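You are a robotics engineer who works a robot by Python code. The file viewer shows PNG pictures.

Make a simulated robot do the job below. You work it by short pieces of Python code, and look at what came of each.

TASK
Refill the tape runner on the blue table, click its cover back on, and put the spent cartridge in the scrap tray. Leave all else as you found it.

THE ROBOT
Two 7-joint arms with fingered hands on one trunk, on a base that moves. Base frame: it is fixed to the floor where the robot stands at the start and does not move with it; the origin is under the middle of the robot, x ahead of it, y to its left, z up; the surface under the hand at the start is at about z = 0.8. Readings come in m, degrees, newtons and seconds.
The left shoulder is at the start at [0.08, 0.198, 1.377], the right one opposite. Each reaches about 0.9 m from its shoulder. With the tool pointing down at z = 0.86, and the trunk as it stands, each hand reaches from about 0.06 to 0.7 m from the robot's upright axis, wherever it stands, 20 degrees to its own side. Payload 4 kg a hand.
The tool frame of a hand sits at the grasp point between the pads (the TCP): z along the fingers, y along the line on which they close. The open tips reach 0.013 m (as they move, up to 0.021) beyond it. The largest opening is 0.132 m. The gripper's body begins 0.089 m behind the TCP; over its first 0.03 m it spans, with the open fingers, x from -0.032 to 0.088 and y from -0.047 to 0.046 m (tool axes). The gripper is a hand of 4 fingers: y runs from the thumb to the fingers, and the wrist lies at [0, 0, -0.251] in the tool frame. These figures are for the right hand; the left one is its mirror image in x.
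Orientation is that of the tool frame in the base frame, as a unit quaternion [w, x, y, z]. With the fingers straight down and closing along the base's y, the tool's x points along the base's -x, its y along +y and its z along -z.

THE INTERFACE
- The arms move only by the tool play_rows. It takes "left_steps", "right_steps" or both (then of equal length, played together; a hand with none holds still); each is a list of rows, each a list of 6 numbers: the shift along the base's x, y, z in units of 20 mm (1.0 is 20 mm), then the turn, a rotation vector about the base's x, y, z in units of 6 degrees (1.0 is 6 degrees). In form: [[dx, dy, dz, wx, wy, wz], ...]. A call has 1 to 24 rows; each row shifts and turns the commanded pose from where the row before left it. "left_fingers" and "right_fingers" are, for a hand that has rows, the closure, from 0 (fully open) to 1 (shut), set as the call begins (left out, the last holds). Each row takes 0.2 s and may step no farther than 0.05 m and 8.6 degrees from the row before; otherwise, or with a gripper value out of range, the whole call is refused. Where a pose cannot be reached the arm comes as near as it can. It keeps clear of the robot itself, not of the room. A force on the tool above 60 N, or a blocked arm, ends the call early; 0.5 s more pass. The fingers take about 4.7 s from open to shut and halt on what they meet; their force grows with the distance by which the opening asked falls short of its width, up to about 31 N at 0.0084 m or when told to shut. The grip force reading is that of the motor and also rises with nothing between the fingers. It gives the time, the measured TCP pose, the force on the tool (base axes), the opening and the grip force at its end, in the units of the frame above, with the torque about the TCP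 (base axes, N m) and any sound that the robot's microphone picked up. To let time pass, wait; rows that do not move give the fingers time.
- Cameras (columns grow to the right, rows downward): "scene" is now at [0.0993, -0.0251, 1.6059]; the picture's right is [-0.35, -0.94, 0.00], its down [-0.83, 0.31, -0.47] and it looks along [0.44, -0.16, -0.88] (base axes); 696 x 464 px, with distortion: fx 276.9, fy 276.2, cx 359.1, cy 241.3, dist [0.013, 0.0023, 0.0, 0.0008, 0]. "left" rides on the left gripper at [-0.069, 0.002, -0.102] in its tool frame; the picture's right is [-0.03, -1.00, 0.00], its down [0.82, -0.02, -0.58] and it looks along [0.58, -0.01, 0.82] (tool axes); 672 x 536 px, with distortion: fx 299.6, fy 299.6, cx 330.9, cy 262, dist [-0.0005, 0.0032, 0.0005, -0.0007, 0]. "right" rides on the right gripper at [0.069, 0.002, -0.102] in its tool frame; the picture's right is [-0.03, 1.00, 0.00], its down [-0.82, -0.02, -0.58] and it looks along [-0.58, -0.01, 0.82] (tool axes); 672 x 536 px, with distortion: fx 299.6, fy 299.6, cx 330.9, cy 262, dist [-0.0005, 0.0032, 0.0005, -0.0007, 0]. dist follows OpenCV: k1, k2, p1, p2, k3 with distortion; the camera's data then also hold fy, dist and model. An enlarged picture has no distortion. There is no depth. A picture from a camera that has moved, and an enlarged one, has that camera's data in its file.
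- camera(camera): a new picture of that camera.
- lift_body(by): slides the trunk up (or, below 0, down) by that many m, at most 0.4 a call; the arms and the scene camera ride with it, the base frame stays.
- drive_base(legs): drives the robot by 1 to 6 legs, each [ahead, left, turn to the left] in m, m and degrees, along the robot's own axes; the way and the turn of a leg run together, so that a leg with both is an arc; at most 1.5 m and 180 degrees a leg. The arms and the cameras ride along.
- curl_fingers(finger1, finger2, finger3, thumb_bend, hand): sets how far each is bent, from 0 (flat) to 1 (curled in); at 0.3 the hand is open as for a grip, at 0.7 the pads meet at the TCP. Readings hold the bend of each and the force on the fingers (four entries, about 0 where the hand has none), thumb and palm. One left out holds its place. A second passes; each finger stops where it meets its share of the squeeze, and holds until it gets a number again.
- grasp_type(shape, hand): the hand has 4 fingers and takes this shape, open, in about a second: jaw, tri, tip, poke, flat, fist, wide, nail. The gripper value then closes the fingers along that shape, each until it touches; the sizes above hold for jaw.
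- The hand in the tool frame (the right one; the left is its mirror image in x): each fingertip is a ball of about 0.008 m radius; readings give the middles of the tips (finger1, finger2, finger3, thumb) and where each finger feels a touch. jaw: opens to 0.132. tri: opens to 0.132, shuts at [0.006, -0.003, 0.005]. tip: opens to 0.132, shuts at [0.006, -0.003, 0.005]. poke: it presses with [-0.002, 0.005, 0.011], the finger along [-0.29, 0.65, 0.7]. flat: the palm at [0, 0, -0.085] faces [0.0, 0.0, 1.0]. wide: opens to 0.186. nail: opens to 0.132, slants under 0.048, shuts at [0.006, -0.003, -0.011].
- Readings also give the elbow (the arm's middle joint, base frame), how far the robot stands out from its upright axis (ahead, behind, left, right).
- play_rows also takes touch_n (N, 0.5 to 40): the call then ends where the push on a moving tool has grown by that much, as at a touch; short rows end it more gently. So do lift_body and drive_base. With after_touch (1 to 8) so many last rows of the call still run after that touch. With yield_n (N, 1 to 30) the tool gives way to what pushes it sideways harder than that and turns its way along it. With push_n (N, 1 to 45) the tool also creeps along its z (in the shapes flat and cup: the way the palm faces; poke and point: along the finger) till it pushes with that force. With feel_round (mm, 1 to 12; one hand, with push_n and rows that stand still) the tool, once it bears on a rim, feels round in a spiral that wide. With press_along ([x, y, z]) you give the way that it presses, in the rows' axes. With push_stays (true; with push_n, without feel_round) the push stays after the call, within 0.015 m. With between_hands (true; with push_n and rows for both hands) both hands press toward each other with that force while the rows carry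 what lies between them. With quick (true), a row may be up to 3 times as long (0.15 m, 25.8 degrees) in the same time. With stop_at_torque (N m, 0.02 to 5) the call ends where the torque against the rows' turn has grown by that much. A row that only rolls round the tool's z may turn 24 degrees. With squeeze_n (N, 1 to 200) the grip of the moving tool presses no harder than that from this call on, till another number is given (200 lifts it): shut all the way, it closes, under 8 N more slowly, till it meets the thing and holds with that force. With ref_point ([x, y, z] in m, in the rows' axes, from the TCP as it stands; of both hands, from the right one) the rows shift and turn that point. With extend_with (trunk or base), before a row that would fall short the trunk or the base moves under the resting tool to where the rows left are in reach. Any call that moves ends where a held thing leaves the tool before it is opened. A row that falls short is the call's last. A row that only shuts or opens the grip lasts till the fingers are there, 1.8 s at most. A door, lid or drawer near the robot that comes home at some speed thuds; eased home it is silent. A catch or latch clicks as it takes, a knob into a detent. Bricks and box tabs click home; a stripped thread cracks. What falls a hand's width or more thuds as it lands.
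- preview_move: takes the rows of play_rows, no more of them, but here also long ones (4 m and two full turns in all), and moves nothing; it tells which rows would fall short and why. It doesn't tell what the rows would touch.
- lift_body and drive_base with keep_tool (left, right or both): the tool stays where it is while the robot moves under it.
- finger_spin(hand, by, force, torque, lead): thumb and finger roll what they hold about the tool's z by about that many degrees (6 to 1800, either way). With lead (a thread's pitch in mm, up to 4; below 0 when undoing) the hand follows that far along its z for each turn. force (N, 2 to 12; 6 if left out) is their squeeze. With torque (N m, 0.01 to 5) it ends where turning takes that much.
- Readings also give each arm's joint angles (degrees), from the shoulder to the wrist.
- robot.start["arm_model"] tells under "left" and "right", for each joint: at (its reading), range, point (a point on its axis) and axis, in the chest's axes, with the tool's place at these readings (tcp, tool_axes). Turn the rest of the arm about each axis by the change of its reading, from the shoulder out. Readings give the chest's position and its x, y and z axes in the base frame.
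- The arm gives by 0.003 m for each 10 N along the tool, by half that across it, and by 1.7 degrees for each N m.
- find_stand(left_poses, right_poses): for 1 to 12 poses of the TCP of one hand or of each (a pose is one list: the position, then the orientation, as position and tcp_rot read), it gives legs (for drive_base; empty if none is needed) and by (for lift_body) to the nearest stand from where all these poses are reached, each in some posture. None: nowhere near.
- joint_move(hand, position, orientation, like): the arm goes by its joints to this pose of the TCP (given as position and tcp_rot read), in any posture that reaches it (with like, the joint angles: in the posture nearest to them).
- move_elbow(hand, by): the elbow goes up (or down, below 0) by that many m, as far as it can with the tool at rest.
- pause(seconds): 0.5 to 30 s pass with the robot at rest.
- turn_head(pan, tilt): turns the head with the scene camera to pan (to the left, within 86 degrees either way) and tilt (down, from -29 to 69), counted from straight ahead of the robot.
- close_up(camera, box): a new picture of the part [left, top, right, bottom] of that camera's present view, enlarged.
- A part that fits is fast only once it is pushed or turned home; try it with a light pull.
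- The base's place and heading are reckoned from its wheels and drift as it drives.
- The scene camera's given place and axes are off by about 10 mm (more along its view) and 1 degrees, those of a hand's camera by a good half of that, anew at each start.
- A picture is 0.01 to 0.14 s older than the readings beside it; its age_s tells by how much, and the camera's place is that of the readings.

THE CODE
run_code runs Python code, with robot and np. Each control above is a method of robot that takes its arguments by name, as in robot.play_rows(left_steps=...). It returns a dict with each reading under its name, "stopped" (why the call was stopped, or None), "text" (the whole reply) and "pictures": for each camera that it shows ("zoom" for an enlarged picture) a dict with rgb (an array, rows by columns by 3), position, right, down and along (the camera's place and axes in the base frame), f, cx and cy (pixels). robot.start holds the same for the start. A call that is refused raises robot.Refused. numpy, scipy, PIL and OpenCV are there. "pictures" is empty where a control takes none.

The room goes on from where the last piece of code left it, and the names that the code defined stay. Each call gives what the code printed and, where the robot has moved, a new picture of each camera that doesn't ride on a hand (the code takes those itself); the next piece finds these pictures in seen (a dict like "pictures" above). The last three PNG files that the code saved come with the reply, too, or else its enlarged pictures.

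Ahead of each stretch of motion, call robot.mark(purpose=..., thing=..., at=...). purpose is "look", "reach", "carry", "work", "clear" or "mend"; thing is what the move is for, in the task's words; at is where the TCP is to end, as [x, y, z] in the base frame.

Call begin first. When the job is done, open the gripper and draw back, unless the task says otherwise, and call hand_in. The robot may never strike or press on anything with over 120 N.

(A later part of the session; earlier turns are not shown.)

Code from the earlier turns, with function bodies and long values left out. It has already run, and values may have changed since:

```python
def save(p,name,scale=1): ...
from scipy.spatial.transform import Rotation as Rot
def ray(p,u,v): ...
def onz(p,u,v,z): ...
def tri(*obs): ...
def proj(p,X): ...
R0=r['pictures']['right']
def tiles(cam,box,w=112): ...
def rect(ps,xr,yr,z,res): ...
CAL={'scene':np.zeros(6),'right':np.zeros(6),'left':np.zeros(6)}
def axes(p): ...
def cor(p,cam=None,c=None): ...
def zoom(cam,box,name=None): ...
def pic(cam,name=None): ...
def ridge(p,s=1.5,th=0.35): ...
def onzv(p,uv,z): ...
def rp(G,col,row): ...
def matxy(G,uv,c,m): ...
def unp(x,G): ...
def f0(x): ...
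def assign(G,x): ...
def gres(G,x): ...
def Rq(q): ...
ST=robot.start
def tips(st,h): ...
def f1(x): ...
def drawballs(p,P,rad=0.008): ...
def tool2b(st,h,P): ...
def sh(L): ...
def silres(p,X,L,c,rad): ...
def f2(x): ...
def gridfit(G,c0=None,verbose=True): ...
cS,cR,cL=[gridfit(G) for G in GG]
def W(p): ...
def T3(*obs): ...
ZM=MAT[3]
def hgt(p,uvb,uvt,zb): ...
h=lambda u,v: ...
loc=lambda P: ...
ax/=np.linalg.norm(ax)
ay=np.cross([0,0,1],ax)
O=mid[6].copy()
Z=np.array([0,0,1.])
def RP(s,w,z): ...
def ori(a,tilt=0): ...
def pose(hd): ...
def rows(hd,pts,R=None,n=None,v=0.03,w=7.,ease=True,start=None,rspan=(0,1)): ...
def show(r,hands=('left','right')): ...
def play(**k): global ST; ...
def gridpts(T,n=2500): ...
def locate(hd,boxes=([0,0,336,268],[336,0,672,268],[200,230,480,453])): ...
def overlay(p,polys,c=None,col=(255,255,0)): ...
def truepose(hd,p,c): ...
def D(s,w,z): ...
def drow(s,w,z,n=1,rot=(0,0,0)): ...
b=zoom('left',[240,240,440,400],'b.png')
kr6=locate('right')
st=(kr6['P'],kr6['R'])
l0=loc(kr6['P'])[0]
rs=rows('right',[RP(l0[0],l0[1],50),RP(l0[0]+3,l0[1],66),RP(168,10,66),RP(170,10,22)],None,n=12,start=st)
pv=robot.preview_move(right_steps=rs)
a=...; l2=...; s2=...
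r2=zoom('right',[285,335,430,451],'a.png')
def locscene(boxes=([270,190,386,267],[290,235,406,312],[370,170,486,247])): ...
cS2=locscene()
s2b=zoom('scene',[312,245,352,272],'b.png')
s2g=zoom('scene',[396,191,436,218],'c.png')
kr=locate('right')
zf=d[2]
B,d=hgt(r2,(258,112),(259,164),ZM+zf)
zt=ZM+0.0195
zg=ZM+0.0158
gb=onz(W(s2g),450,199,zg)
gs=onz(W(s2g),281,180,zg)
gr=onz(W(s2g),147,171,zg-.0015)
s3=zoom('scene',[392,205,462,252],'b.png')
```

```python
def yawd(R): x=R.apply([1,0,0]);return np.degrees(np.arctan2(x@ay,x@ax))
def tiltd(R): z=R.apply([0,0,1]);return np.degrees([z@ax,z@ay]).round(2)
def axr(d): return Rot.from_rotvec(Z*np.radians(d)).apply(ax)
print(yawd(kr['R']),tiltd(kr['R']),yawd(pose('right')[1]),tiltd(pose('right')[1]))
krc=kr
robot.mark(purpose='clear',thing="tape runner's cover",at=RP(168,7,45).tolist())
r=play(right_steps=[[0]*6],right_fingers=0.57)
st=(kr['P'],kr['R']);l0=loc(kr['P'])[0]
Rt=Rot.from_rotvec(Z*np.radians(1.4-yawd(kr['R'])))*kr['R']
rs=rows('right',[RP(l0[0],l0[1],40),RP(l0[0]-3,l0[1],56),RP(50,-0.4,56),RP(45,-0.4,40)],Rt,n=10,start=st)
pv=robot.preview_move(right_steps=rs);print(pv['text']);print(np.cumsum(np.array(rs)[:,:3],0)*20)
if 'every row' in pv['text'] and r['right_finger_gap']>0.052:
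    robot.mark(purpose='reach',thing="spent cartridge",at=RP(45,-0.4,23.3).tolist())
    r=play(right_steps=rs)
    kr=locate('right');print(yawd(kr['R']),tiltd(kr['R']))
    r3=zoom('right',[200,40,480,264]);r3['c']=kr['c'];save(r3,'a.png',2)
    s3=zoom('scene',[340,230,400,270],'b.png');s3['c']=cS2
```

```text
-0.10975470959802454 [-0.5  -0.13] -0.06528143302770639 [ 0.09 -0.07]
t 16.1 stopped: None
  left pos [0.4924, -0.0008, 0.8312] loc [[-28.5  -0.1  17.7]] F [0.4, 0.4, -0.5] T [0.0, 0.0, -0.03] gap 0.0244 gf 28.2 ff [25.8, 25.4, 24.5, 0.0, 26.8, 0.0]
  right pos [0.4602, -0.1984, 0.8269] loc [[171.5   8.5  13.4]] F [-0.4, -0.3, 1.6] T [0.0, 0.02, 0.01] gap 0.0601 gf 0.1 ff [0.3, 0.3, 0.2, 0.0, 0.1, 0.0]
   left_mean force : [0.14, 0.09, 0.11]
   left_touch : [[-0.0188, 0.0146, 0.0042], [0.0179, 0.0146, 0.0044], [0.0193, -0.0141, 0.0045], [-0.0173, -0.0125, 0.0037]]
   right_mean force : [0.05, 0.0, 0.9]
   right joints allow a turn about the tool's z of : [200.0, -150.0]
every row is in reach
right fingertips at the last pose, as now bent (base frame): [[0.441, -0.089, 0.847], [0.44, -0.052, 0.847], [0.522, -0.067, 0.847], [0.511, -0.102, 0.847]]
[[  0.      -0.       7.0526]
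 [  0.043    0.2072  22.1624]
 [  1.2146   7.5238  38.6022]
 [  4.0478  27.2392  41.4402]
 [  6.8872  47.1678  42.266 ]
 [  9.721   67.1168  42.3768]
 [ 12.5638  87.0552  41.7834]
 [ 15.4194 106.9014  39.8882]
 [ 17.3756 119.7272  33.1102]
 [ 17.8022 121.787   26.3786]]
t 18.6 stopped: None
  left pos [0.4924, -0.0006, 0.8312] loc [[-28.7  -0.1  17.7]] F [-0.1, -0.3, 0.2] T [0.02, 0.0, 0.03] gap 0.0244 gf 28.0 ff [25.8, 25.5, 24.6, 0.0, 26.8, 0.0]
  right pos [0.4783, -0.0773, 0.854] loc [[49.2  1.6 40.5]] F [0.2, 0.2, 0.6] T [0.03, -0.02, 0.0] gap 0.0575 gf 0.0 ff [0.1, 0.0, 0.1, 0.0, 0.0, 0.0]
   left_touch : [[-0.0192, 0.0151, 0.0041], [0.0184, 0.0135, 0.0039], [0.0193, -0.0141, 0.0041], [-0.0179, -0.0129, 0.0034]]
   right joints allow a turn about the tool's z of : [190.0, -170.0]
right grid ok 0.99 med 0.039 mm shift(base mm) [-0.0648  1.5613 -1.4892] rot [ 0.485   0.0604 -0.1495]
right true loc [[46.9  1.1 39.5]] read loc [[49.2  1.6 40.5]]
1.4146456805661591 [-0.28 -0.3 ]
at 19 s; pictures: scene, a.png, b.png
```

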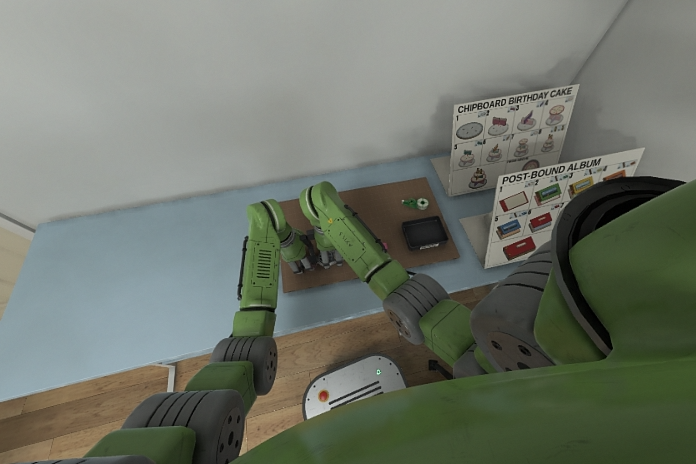

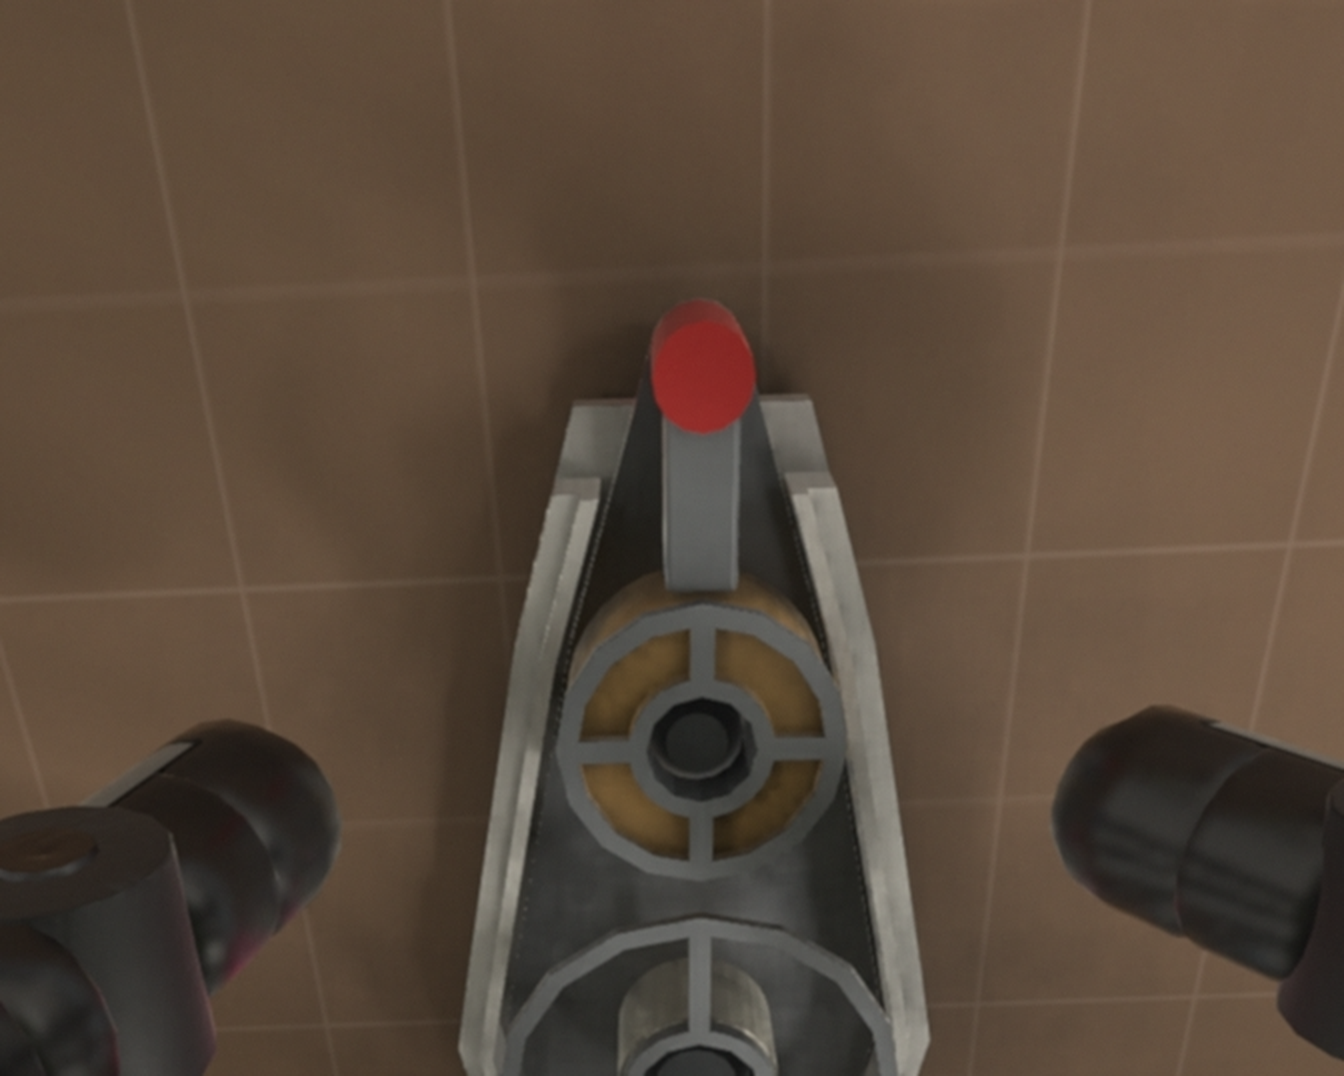

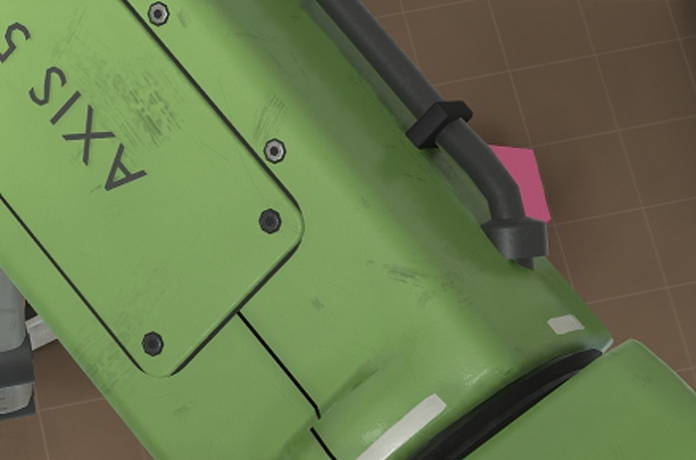

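```python
print(loc(onz(W(r3),*h(702,748),ZM+.0198)),loc(onz(W(r3),*h(703,377),ZM+.018)))
r3b=zoom('right',[240,90,460,330]);r3b['c']=kr['c'];kr3=kr
def goto(s,w,z,n=None,yaw=None,v=0.03,**k):
    global kr
    R=None if yaw is None else Rot.from_rotvec(Z*np.radians((yaw-yawd(kr['R'])+180)%360-180))*kr['R']
    r=play(right_steps=rows('right',RP(s,w,z),R,n=n,v=v,start=(kr['P'],kr['R'])),**k)
    kr=locate('right');print('yaw',round(yawd(kr['R']),2),'tilt',tiltd(kr['R']));return r
r=goto(44.9,-0.3,23.3,n=3,touch_n=4)
a=zoom('right',[220,100,480,330]);a['c']=kr['c'];save(a,'a.png',1.5);r4=a;kr4=kr
b=zoom('left',[240,250,440,410],'b.png');l4=b
```

```text
[[63.2149  0.2175 19.8   ]] [[92.7065  0.9837 18.    ]]
t 19.7 stopped: None
  left pos [0.4924, -0.0006, 0.8312] loc [[-28.7  -0.1  17.7]] F [1.2, -0.5, 0.4] T [0.04, -0.01, -0.03] gap 0.0244 gf 28.2 ff [25.8, 25.6, 24.6, 0.1, 26.8, 0.0]
  right pos [0.4773, -0.0742, 0.8374] loc [[46.4  0.  23.9]] F [-0.2, 0.4, 0.0] T [0.03, -0.02, -0.03] gap 0.0575 gf 0.0 ff [0.0, 0.0, 0.1, 0.1, 0.0, 0.0]
   left_touch : [[-0.0189, 0.0151, 0.0035], [0.0178, 0.0146, 0.0037], [0.0188, -0.014, 0.0042], [-0.0185, -0.0121, 0.0036]]
   right joints allow a turn about the tool's z of : [190.0, -170.0]
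right grid ok 0.98 med 0.045 mm shift(base mm) [ 0.3837  2.5495 -1.0159] rot [ 0.4794 -0.072  -0.0901]
right true loc [[43.  -0.1 23.4]] read loc [[46.4  0.  23.9]]
yaw 1.48 tilt [-0.39 -0.1 ]
at 20 s; pictures: scene, a.png, b.png
```

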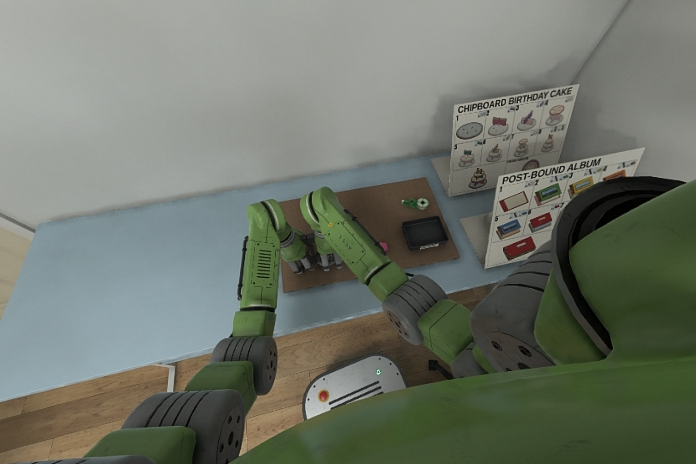

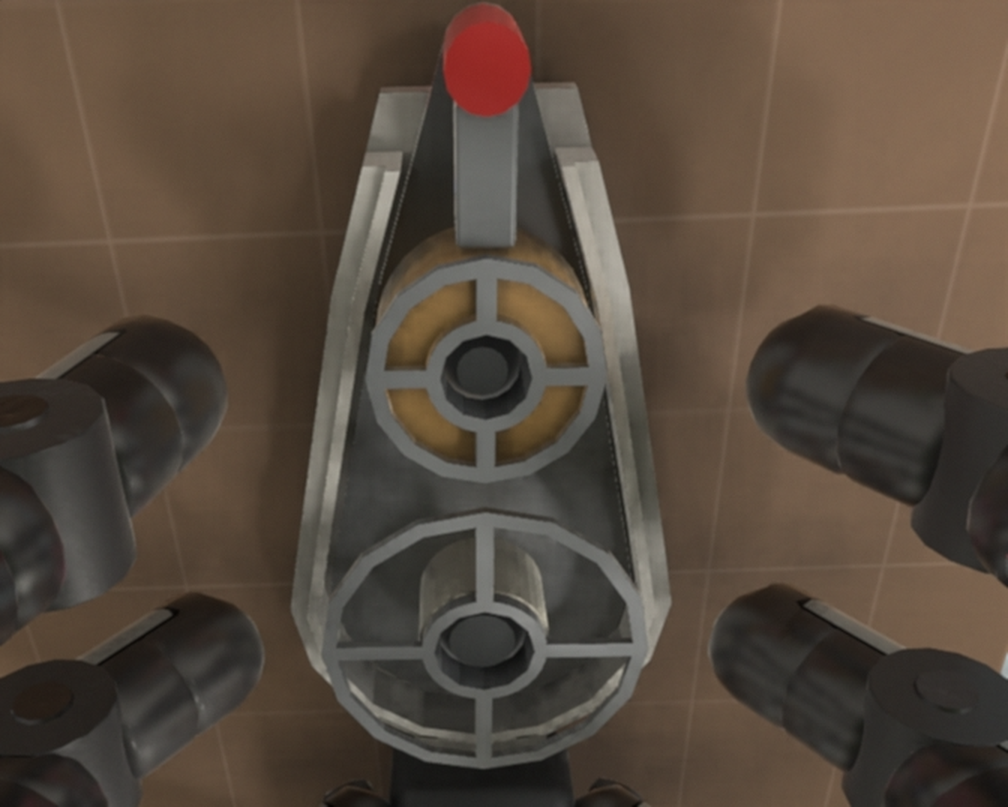

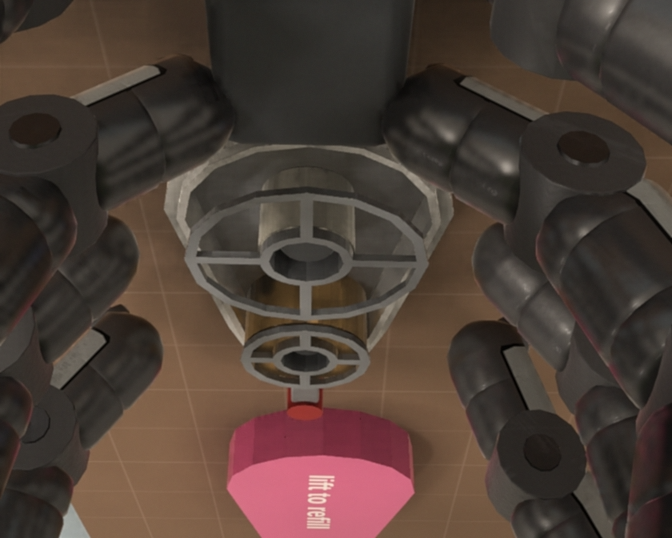

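```python
r=play(right_steps=[[0]*6],right_fingers=1.0,squeeze_n=12)
print(r['right_fingertips'])
kr=locate('right')
a=zoom('right',[220,100,480,330]);a['c']=kr['c'];save(a,'a.png',1.5);r5=a;kr5=kr
b=zoom('left',[240,250,440,410],'b.png')
```

```text
t 21.8 stopped: None
  left pos [0.4923, -0.0006, 0.8312] loc [[-28.7  -0.2  17.7]] F [-0.5, -0.6, 0.2] T [0.02, -0.03, -0.01] gap 0.0244 gf 28.1 ff [25.8, 25.7, 24.2, 0.1, 26.9, 0.0]
  right pos [0.4774, -0.0742, 0.8374] loc [[46.4  0.1 23.9]] F [0.5, 0.3, -0.2] T [-0.05, -0.01, 0.01] gap 0.028 gf 8.5 ff [5.3, 5.7, 5.5, 0.1, 5.6, 0.0]
   left_mean force : [-0.25, -0.09, 0.17]
   left_touch : [[-0.019, 0.0152, 0.0042], [0.0181, 0.0143, 0.004], [0.0192, -0.0149, 0.004], [-0.0177, -0.0132, 0.0036]]
   right_mean force : [0.07, 0.05, 0.07]
   right_touch : [[0.0198, 0.0141, 0.0057], [-0.0175, 0.0212, 0.0049], [-0.0184, -0.0213, 0.0053], [0.0206, -0.0121, 0.0048]]
   right joints allow a turn about the tool's z of : [190.0, -170.0]
[[0.0185, 0.0192, 0.0055], [-0.0173, 0.0263, 0.0054], [-0.0178, -0.0263, 0.0057], [0.0179, -0.0181, 0.0054]]
right grid ok 0.99 med 0.040 mm shift(base mm) [ 0.3461  2.6356 -1.0797] rot [ 0.4731 -0.0674 -0.096 ]
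right true loc [[42.9 -0.  23.4]] read loc [[46.4  0.1 23.9]]
at 22 s; pictures: scene, a.png, b.png
```

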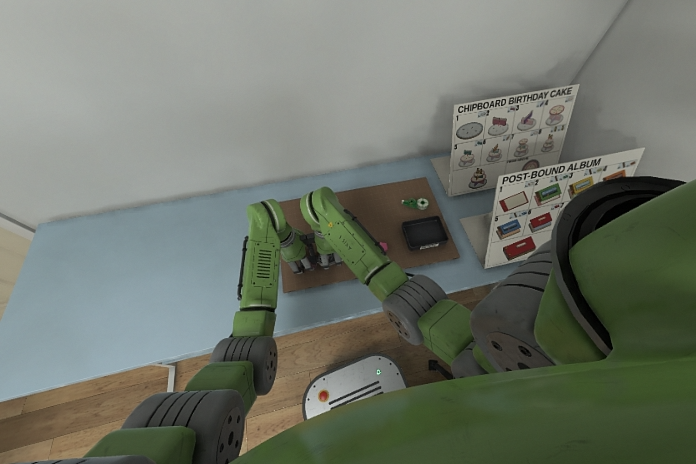

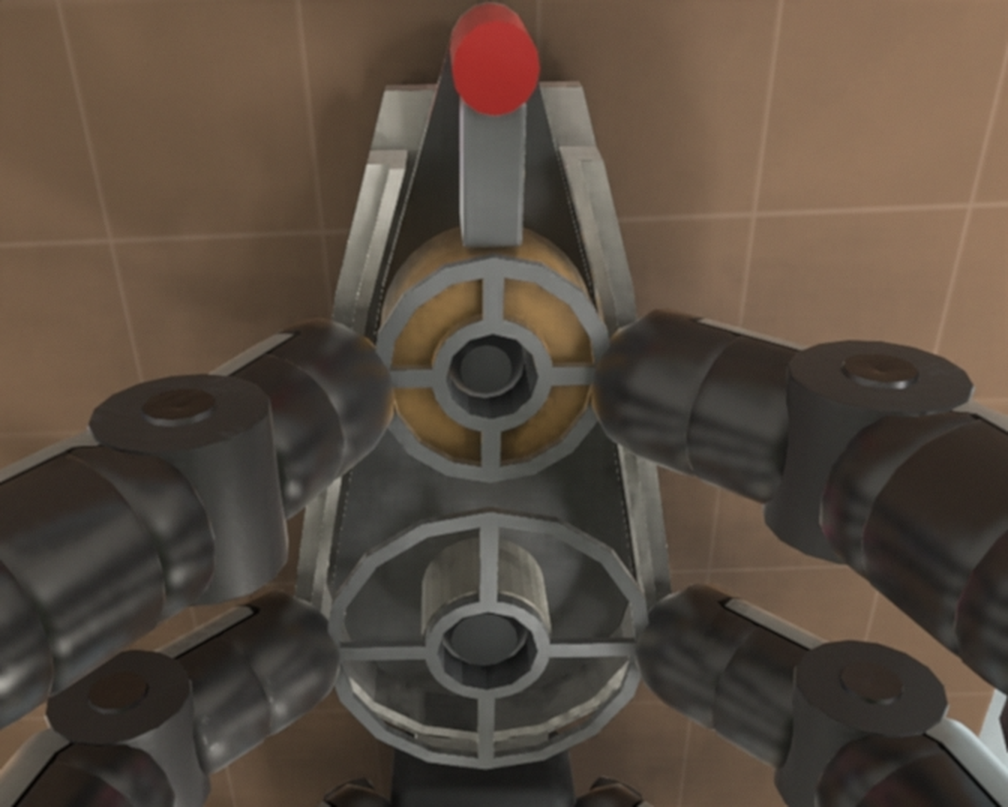

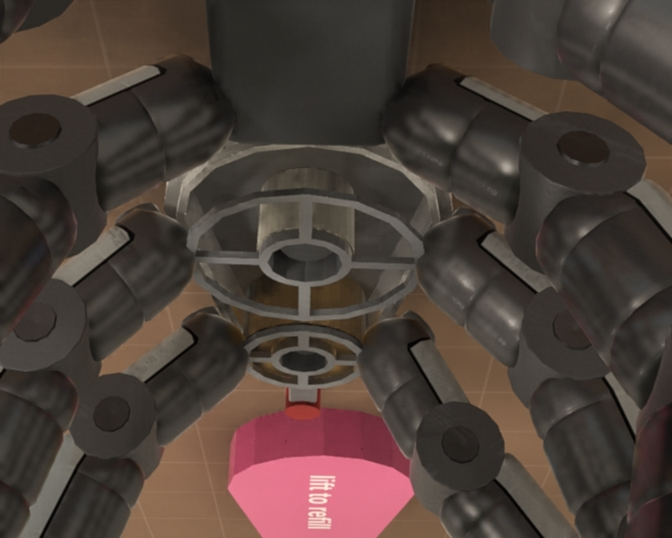

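```python
robot.mark(purpose='work',thing="spent cartridge",at=RP(43,0,43).tolist())
r=play(right_steps=drow(0,0,6,3)+drow(0,0,14,3),touch_n=15)
print(r['right_fingertips'])
kr=locate('right')
a=zoom('right',[220,100,480,330]);a['c']=kr['c'];save(a,'a.png',1.5);r6=a;kr6b=kr
b=zoom('left',[240,280,440,440],'b.png');l6=b
s3=zoom('scene',[392,205,462,252],'c.png');s3['c']=cS2
```

```text
t 23.4 stopped: None
  left pos [0.4925, -0.0004, 0.8312] loc [[-29.   -0.1  17.7]] F [-0.1, 0.6, -0.1] T [0.0, 0.02, -0.01] gap 0.0244 gf 27.7 ff [26.8, 25.6, 24.7, 0.0, 27.7, 0.0]
  right pos [0.4766, -0.075, 0.8571] loc [[47.3 -0.5 43.6]] F [-0.1, 0.0, -0.1] T [0.0, -0.01, 0.0] gap 0.0277 gf 10.5 ff [9.0, 8.9, 8.1, 0.0, 9.5, 0.1]
   left_touch : [[-0.02, 0.0149, 0.0037], [0.0171, 0.0144, 0.0039], [0.0173, -0.014, 0.0036], [-0.018, -0.0133, 0.0042]]
   right_touch : [[0.0206, 0.0139, 0.0053], [-0.018, 0.0208, 0.0038], [-0.017, -0.0213, 0.0042], [0.0195, -0.0122, 0.0048]]
   right joints allow a turn about the tool's z of : [190.0, -170.0]
[[0.0185, 0.0192, 0.0055], [-0.0184, 0.0258, 0.0046], [-0.0174, -0.0257, 0.0045], [0.019, -0.0166, 0.0055]]
right grid ok 1.00 med 0.036 mm shift(base mm) [ 0.3226  1.7573 -1.5724] rot [ 0.4862 -0.0114 -0.0963]
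right true loc [[44.7 -0.6 42.6]] read loc [[47.3 -0.5 43.6]]
at 23 s; pictures: scene, a.png, b.png, c.png
```

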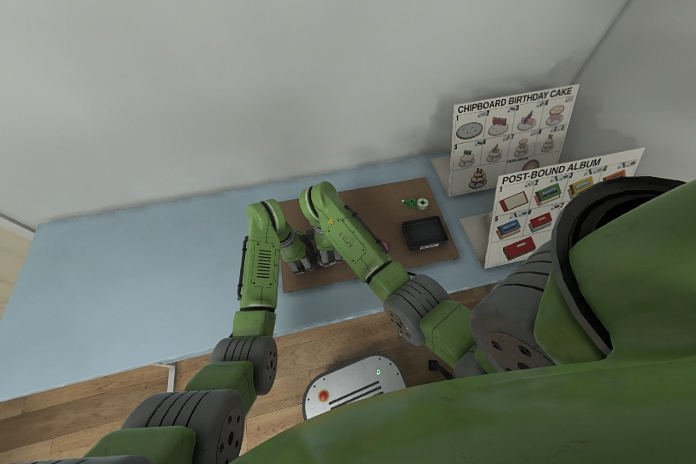

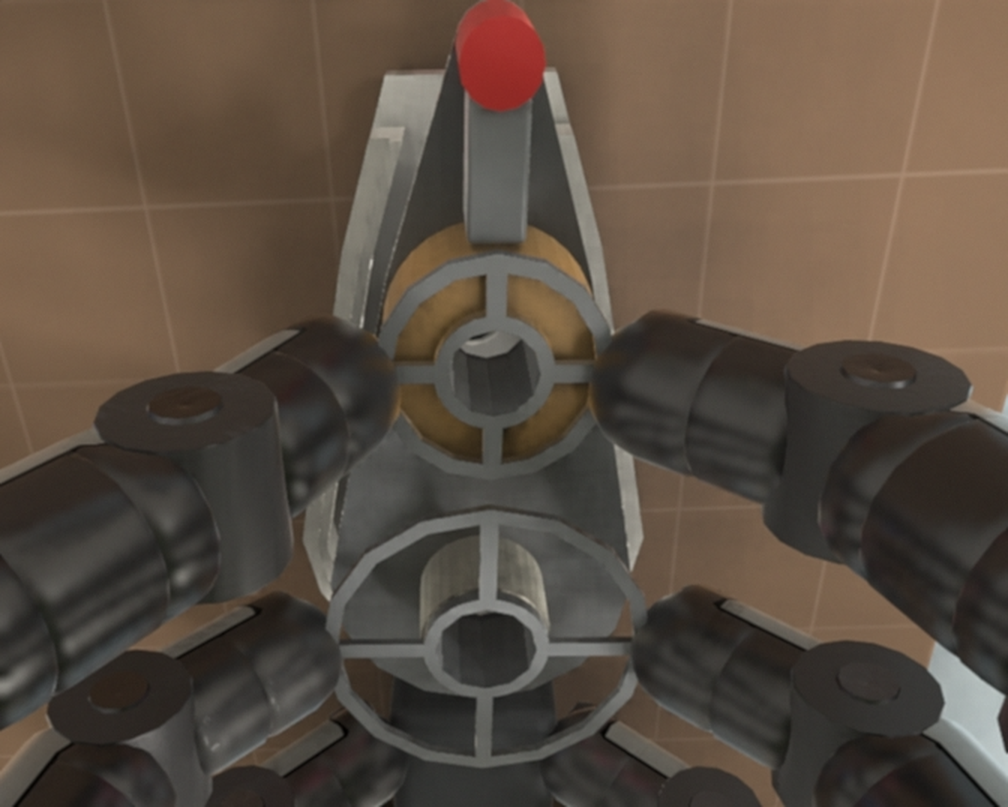

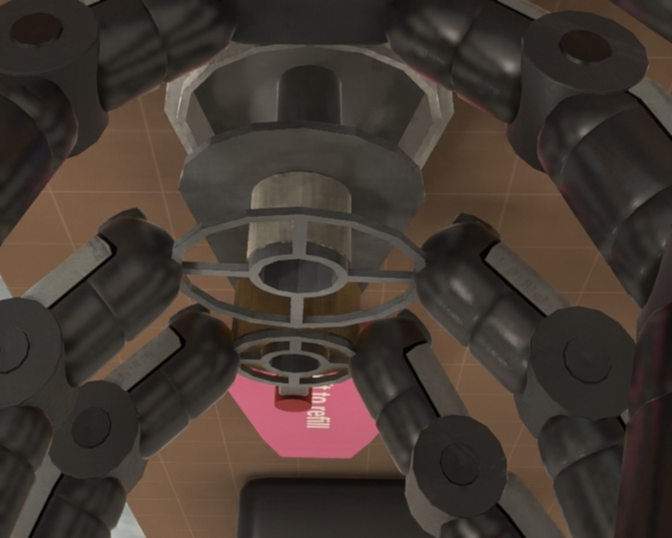

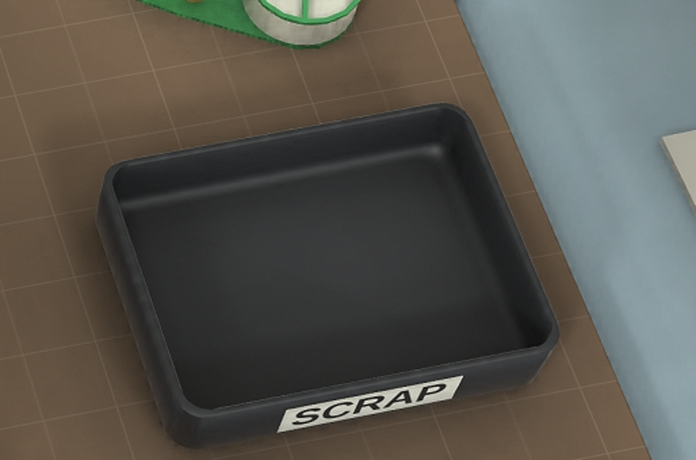

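```python
B,d=hgt(s3,(182,448),(192,418),ZM);print('tray h',B,d)
print(T3((s3,278,432),(R0,143,190)),T3((s3,463,377),(R0,93,175)))
for ht in(0.024,0.028):
    C=np.array([onz(W(s3),u,v,ZM+ht) for u,v in [(113,167),(454,106),(556,339),(187,411)]])
    print(C.mean(0),np.linalg.norm(np.roll(C,1,0)-C,axis=1),np.degrees(np.arctan2(*(C[1]-C[0])[1::-1])),loc(C.mean(0)))
kl=locate('left');l6['c']=kl['c']
def ons(p,u,v,s):
    o,d=ray(W(p),u,v);t=(s/1000-(o-O)@ax)/(d@ax);return o+t*d
for q in [(14,345),(150,258),(460,262),(656,355)]: print(loc(ons(l6,*q,26.7 if 100<q[0]<500 else 18)))
TC=C.mean(0);TC[2]=ZM
def rows2(pts,dyaw,n,start,rspan=(0,1)):
    rs=np.array(rows('right',pts,None,n=n,start=start))
    t=(np.arange(n)+.5)/n;tt=(t-rspan[0])/(rspan[1]-rspan[0]);w=np.clip(np.minimum(tt,1-tt)/0.06,0,1)
    rs[:,5]=dyaw/6*w/w.sum();return rs.round(5).tolist()
gd=(gr-gb);gd[2]=0;gd/=np.linalg.norm(gd);GC=(gb+gs)/2;GC[2]=ZM
for dy in(161.5,-198.5):
    pv=robot.preview_move(right_steps=rows2([RP(45,0,90),GC+Z*.09,GC+Z*.02],dy,24,(kr['P'],kr['R'])));print(dy,pv['text'])
for dy in(181,-179):
    pv=robot.preview_move(right_steps=rows2([RP(45,0,90),TC+Z*.09,TC+Z*.03],dy,24,(kr['P'],kr['R'])));print(dy,pv['text'])
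print(ST['right_joint angles'])
```

```text
tray h [ 0.413  -0.31    0.8135] [0.0001 0.0001 0.0211]
(array([ 0.3934, -0.3237,  0.8588]), [0.0036, 0.0036]) (array([ 0.4018, -0.4091,  0.8077]), [0.0034, 0.0034])
[ 0.4506 -0.377   0.8375] [0.0928 0.1191 0.092  0.1234] -99.4364598307761 [[348.2685  35.3004  24.    ]]
[ 0.4488 -0.3751  0.8415] [0.0923 0.1184 0.0915 0.1227] -99.43645983077613 [[346.7976  33.1341  28.    ]]
left grid ok 0.99 med 0.071 mm shift(base mm) [1.3153 0.6328 1.4037] rot [-0.4112  0.3687 -0.0824]
left true loc [[-29.1   0.5  19.9]] read loc [[-29.   -0.1  17.7]]
[[ 18.     -41.0975  54.934 ]]
[[ 26.7    -24.9046  37.5416]]
[[26.7    24.3381 36.7793]]
[[18.     49.4084 53.9253]]
161.5 right hand would fall short: row 20, 21, 22, 23 (row 20: joint 4, 7 at its end (1 is at the shoulder); short by 0.018 m and 7.0 degrees; another posture of the arm reaches the last pose; with extend_with the robot looks for a place from which the rows are in reach)
right fingertips at the last pose, as now bent (base frame): [[0.593, -0.406, 0.829], [0.582, -0.441, 0.829], [0.536, -0.416, 0.829], [0.562, -0.388, 0.829]]
-198.5 every row is in reach
right fingertips at the last pose, as now bent (base frame): [[0.593, -0.406, 0.829], [0.582, -0.441, 0.829], [0.536, -0.416, 0.829], [0.562, -0.388, 0.829]]
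181 right hand would fall short: row 18, 19, 20, 21, 22, 23 (row 18: joint 3, 7 at its end (1 is at the shoulder); short by 0.021 m and 8.0 degrees; another posture of the arm reaches the last pose; with extend_with the robot looks for a place from which the rows are in reach)
right fingertips at the last pose, as now bent (base frame): [[0.471, -0.363, 0.839], [0.472, -0.399, 0.839], [0.42, -0.391, 0.839], [0.435, -0.356, 0.839]]
-179 every row is in reach
right fingertips at the last pose, as now bent (base frame): [[0.471, -0.363, 0.839], [0.472, -0.399, 0.839], [0.42, -0.391, 0.839], [0.435, -0.356, 0.839]]
[-17.3, -12.0, 54.9, 53.0, 140.2, 118.0, -12.2]
at 23 s; pictures: scene, 172_zoom.png, 173_zoom.png, 174_zoom.png
```

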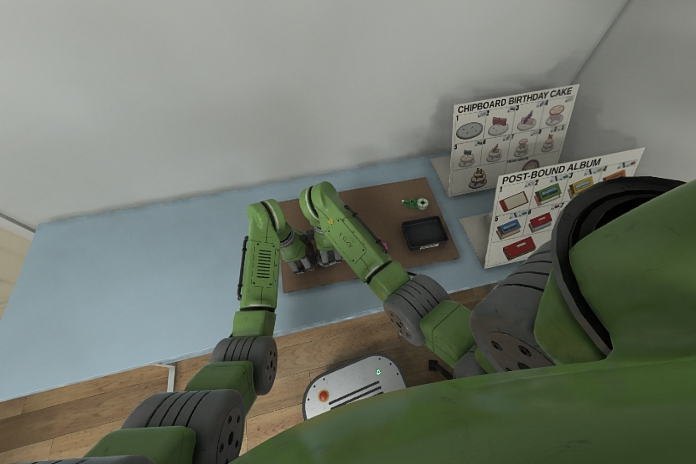

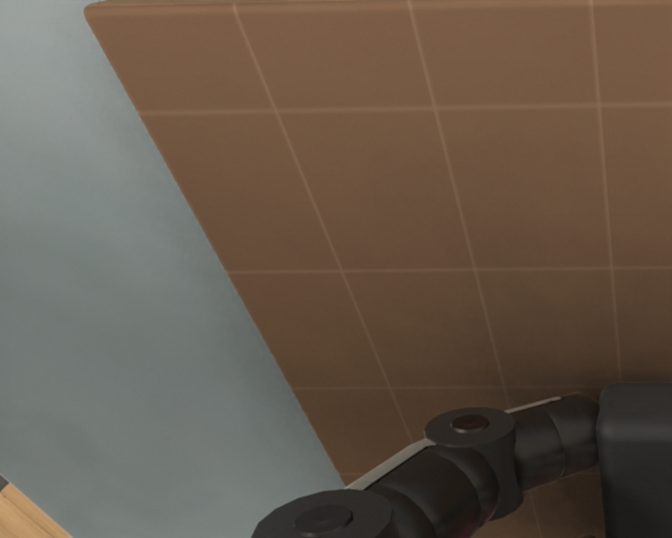

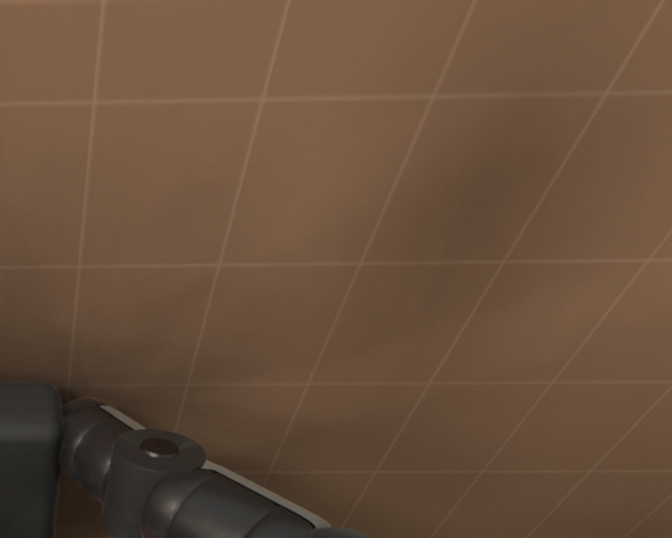

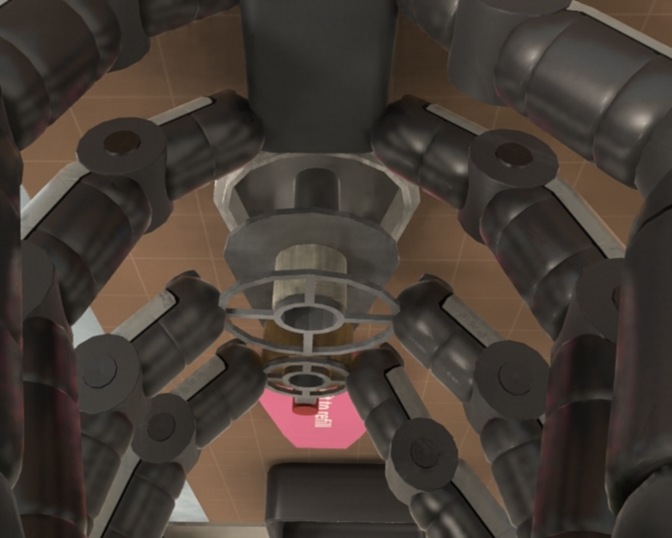

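```python
TC=np.array([0.4508,-0.3772,ZM])
def dirv(d): return np.array([np.cos(np.radians(d)),np.sin(np.radians(d)),0])
tgt=TC-0.008*dirv(80.7)+0.002*dirv(-9.3)
l0=loc(kr['P'])[0]
rs=np.array(rows('right',[RP(l0[0]+3,l0[1],66),RP(110,5,80),tgt+Z*.08-0.03*ax,tgt+Z*.05],None,n=24,start=(kr['P'],kr['R'])))
w=np.r_[0,0.3,0.7,np.ones(20),0.5];rs[:,5]=-179/6*w/w.sum();print(rs[:,5].min()*6)
rs=rs.round(5).tolist()
pv=robot.preview_move(right_steps=rs);print(pv['text'])
if 'every row' in pv['text']:
    robot.mark(purpose='carry',thing="spent cartridge",at=(tgt+Z*.025).tolist())
    r=play(right_steps=rs)
    print(r['right_joint angles'])
    kr=locate('right');print(yawd(kr['R']),tiltd(kr['R']),(kr['P']-tgt)*1000)
    r7=pic('right');r7['c']=kr['c'];save(r7,'a.png',1.5)
    kl=locate('left');l7=zoom('left',[260,280,420,408]);l7['c']=kl['c'];save(l7,'b.png',1.5)
    cS3=locscene();s7=zoom('scene',[312,245,352,272]);s7['c']=cS3;save(s7,'c.png',1.5)
```

```text
-8.325581395348838
every row is in reach
right fingertips at the last pose, as now bent (base frame): [[0.474, -0.373, 0.859], [0.475, -0.41, 0.859], [0.423, -0.401, 0.859], [0.438, -0.366, 0.859]]
t 29.4 stopped: None
  left pos [0.492, -0.0008, 0.8319] loc [[-28.5  -0.5  18.4]] F [-0.8, -0.3, 0.1] T [0.04, 0.02, -0.03] gap 0.0243 gf 27.8 ff [26.7, 25.5, 24.5, 0.0, 27.7, 0.0]
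  right pos [0.4516, -0.3892, 0.864] loc [[360.1  38.7  50.5]] F [0.2, 0.8, 0.1] T [-0.02, -0.02, -0.04] gap 0.0272 gf 12.2 ff [10.0, 11.0, 10.2, 0.0, 10.3, 0.0]
   left_touch : [[-0.0192, 0.0146, 0.0044], [0.0174, 0.015, 0.0036], [0.0176, -0.0142, 0.0032], [-0.0186, -0.0122, 0.0037]]
   right_touch : [[0.0197, 0.013, 0.0049], [-0.0181, 0.0209, 0.0031], [-0.0166, -0.021, 0.0048], [0.02, -0.012, 0.005]]
   right joints allow a turn about the tool's z of : [60.0, -300.0]
[27.2, -3.3, 35.6, 69.8, 134.4, 127.9, 116.2]
right grid ok 0.48 med 0.026 mm shift(base mm) [ 0.2593  2.9772 -0.2246] rot [-0.423   0.226  -0.0713]
right true loc [[357.9  38.1  50.8]] read loc [[360.1  38.7  50.5]]
-177.44868166844577 [ 0.23 -0.25] [-0.0894 -1.5284 50.7848]
left grid ok 0.99 med 0.070 mm shift(base mm) [1.3066 0.7047 1.4669] rot [-0.4024  0.3679 -0.079 ]
left true loc [[-28.7   0.1  20.6]] read loc [[-28.5  -0.5  18.4]]
scene grid ok 1.00 med 0.081 mm shift(base mm) [1.2503 0.2057 1.594 ] rot [-0.0017  0.1181 -0.0037]
at 29 s; pictures: scene, a.png, b.png, c.png
```

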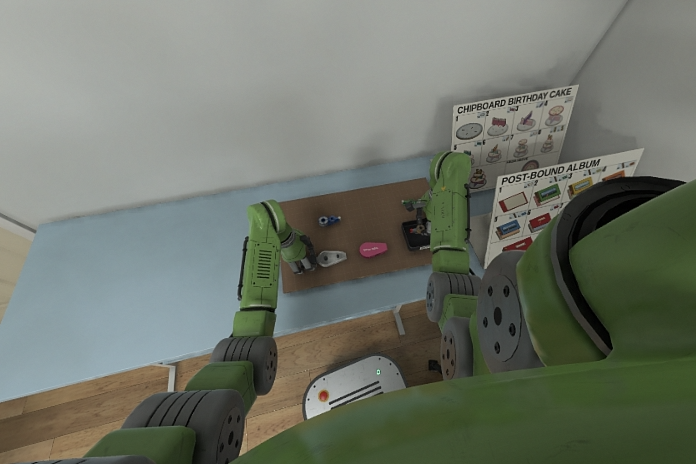

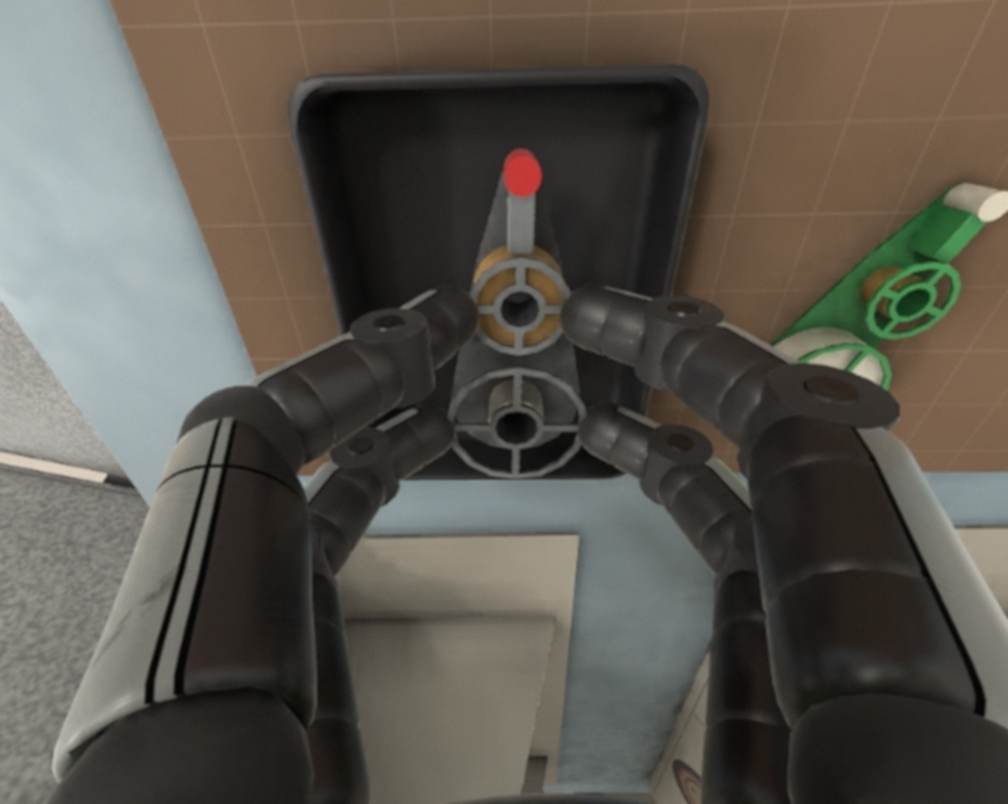

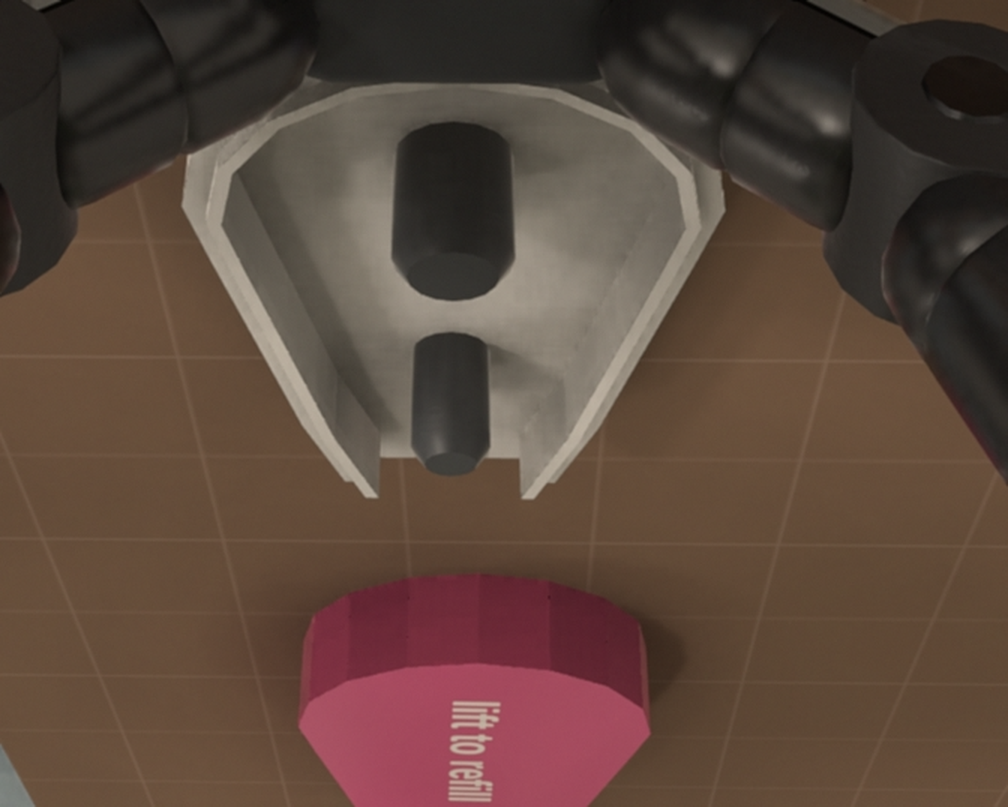

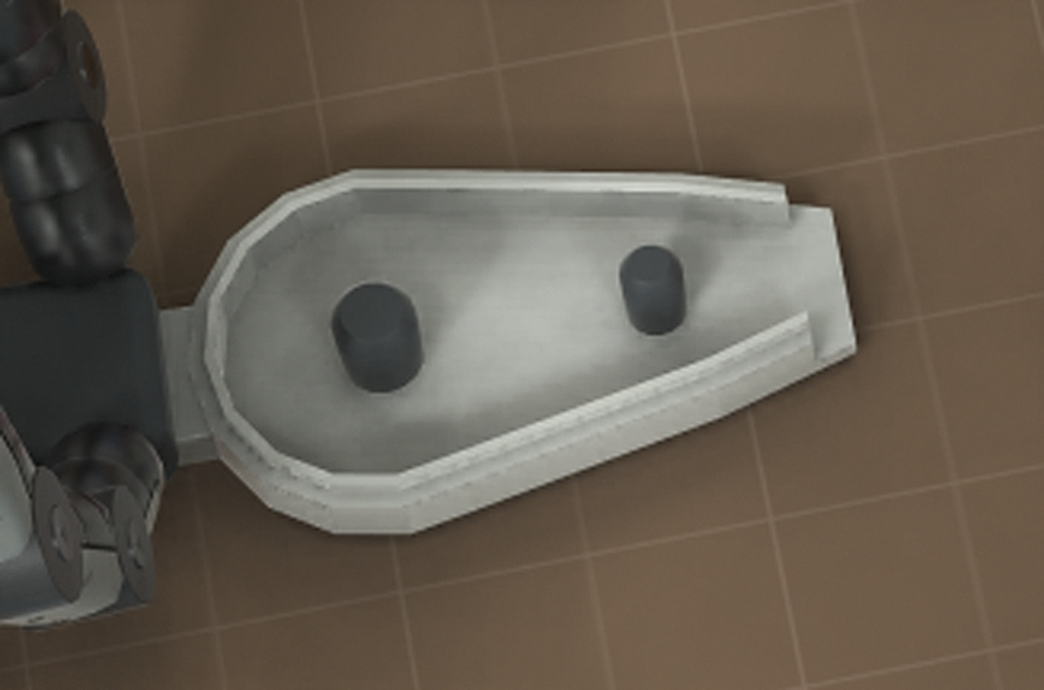

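```python
g=lambda u,v:(u/1.5-.17,v/1.5-.17)
for q in [(303,130),(340,320),(694,130),(668,290),(500,88)]:
    P=onz(W(r7),*g(*q),ZM+.024)-kr['P'];print(q,(P@dirv(80.7)*1000).round(1),(P@dirv(-9.3)*1000).round(1))
for nm,o in(('big',[(s7,*g(371,317)),(l7,*g(454,277))]),('small',[(s7,*g(649,266)),(l7,*g(451,463))])):
    t=T3(*o);print(nm,loc(t[0]),t[1])
print('green',T3((r7,*g(914,301)),(s2g,281,180)),T3((r7,*g(995,206)),(s2g,147,171)))
r=play(right_steps=drow(0,0,-21,3)+drow(0,0,-7,4),touch_n=2)
kr=locate('right')
a=pic('right');save(a,'a.png',1.5);b=zoom('scene',[392,205,462,252],'b.png');c=zoom('left',[290,410,400,498],'c.png')
```

```text
(303, 130) 56.8 -51.9
(340, 320) 6.2 -54.0
(694, 130) 55.1 42.7
(668, 290) 14.7 44.5
(500, 88) 64.4 -3.8
big [[26.1281 -0.3187 17.2553]] [0.0005, 0.0005]
small [[63.5667  0.7126 17.3632]] [0.0002, 0.0002]
green (array([ 0.573 , -0.3954,  0.8326]), [0.003, 0.003]) (array([ 0.5991, -0.3767,  0.8153]), [0.003, 0.003])
t 31.9 stopped: stopped in row 7 (right hand): the force on the tool changed by as much as was asked; the commanded pose now lies on the row's line, as far along as the tool got
  left pos [0.4919, -0.0008, 0.832] loc [[-28.4  -0.6  18.5]] F [-0.3, -0.7, -0.2] T [-0.03, -0.03, 0.0] gap 0.0244 gf 27.5 ff [26.8, 25.5, 24.6, 0.0, 27.7, 0.0]
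  right pos [0.4518, -0.3882, 0.8377] loc [[359.   38.7  24.2]] F [-0.2, 0.4, 0.3] T [-0.01, -0.01, 0.02] gap 0.0272 gf 12.5 ff [9.6, 11.8, 10.2, 0.1, 10.0, 0.0]
   left_touch : [[-0.0194, 0.015, 0.0043], [0.0181, 0.0132, 0.004], [0.0181, -0.0141, 0.0045], [-0.0172, -0.013, 0.0039]]
   right_touch : [[0.0201, 0.0127, 0.0051], [-0.0182, 0.0206, 0.0043], [-0.0175, -0.0207, 0.005], [0.0203, -0.0123, 0.0052]]
   right joints allow a turn about the tool's z of : [50.0, -300.0]
   stopped in row 7 (right hand) : the force on the tool changed by as much as was asked; the commanded pose now lies on the row's line, as far along as the tool got
right grid ok 1.00 med 0.066 mm shift(base mm) [ 2.4388  9.295  -0.2467] rot [-0.5005  0.0667 -0.1327]
right true loc [[350.3  39.2  24.5]] read loc [[359.   38.7  24.2]]
at 32 s; pictures: scene, a.png, b.png, c.png
```

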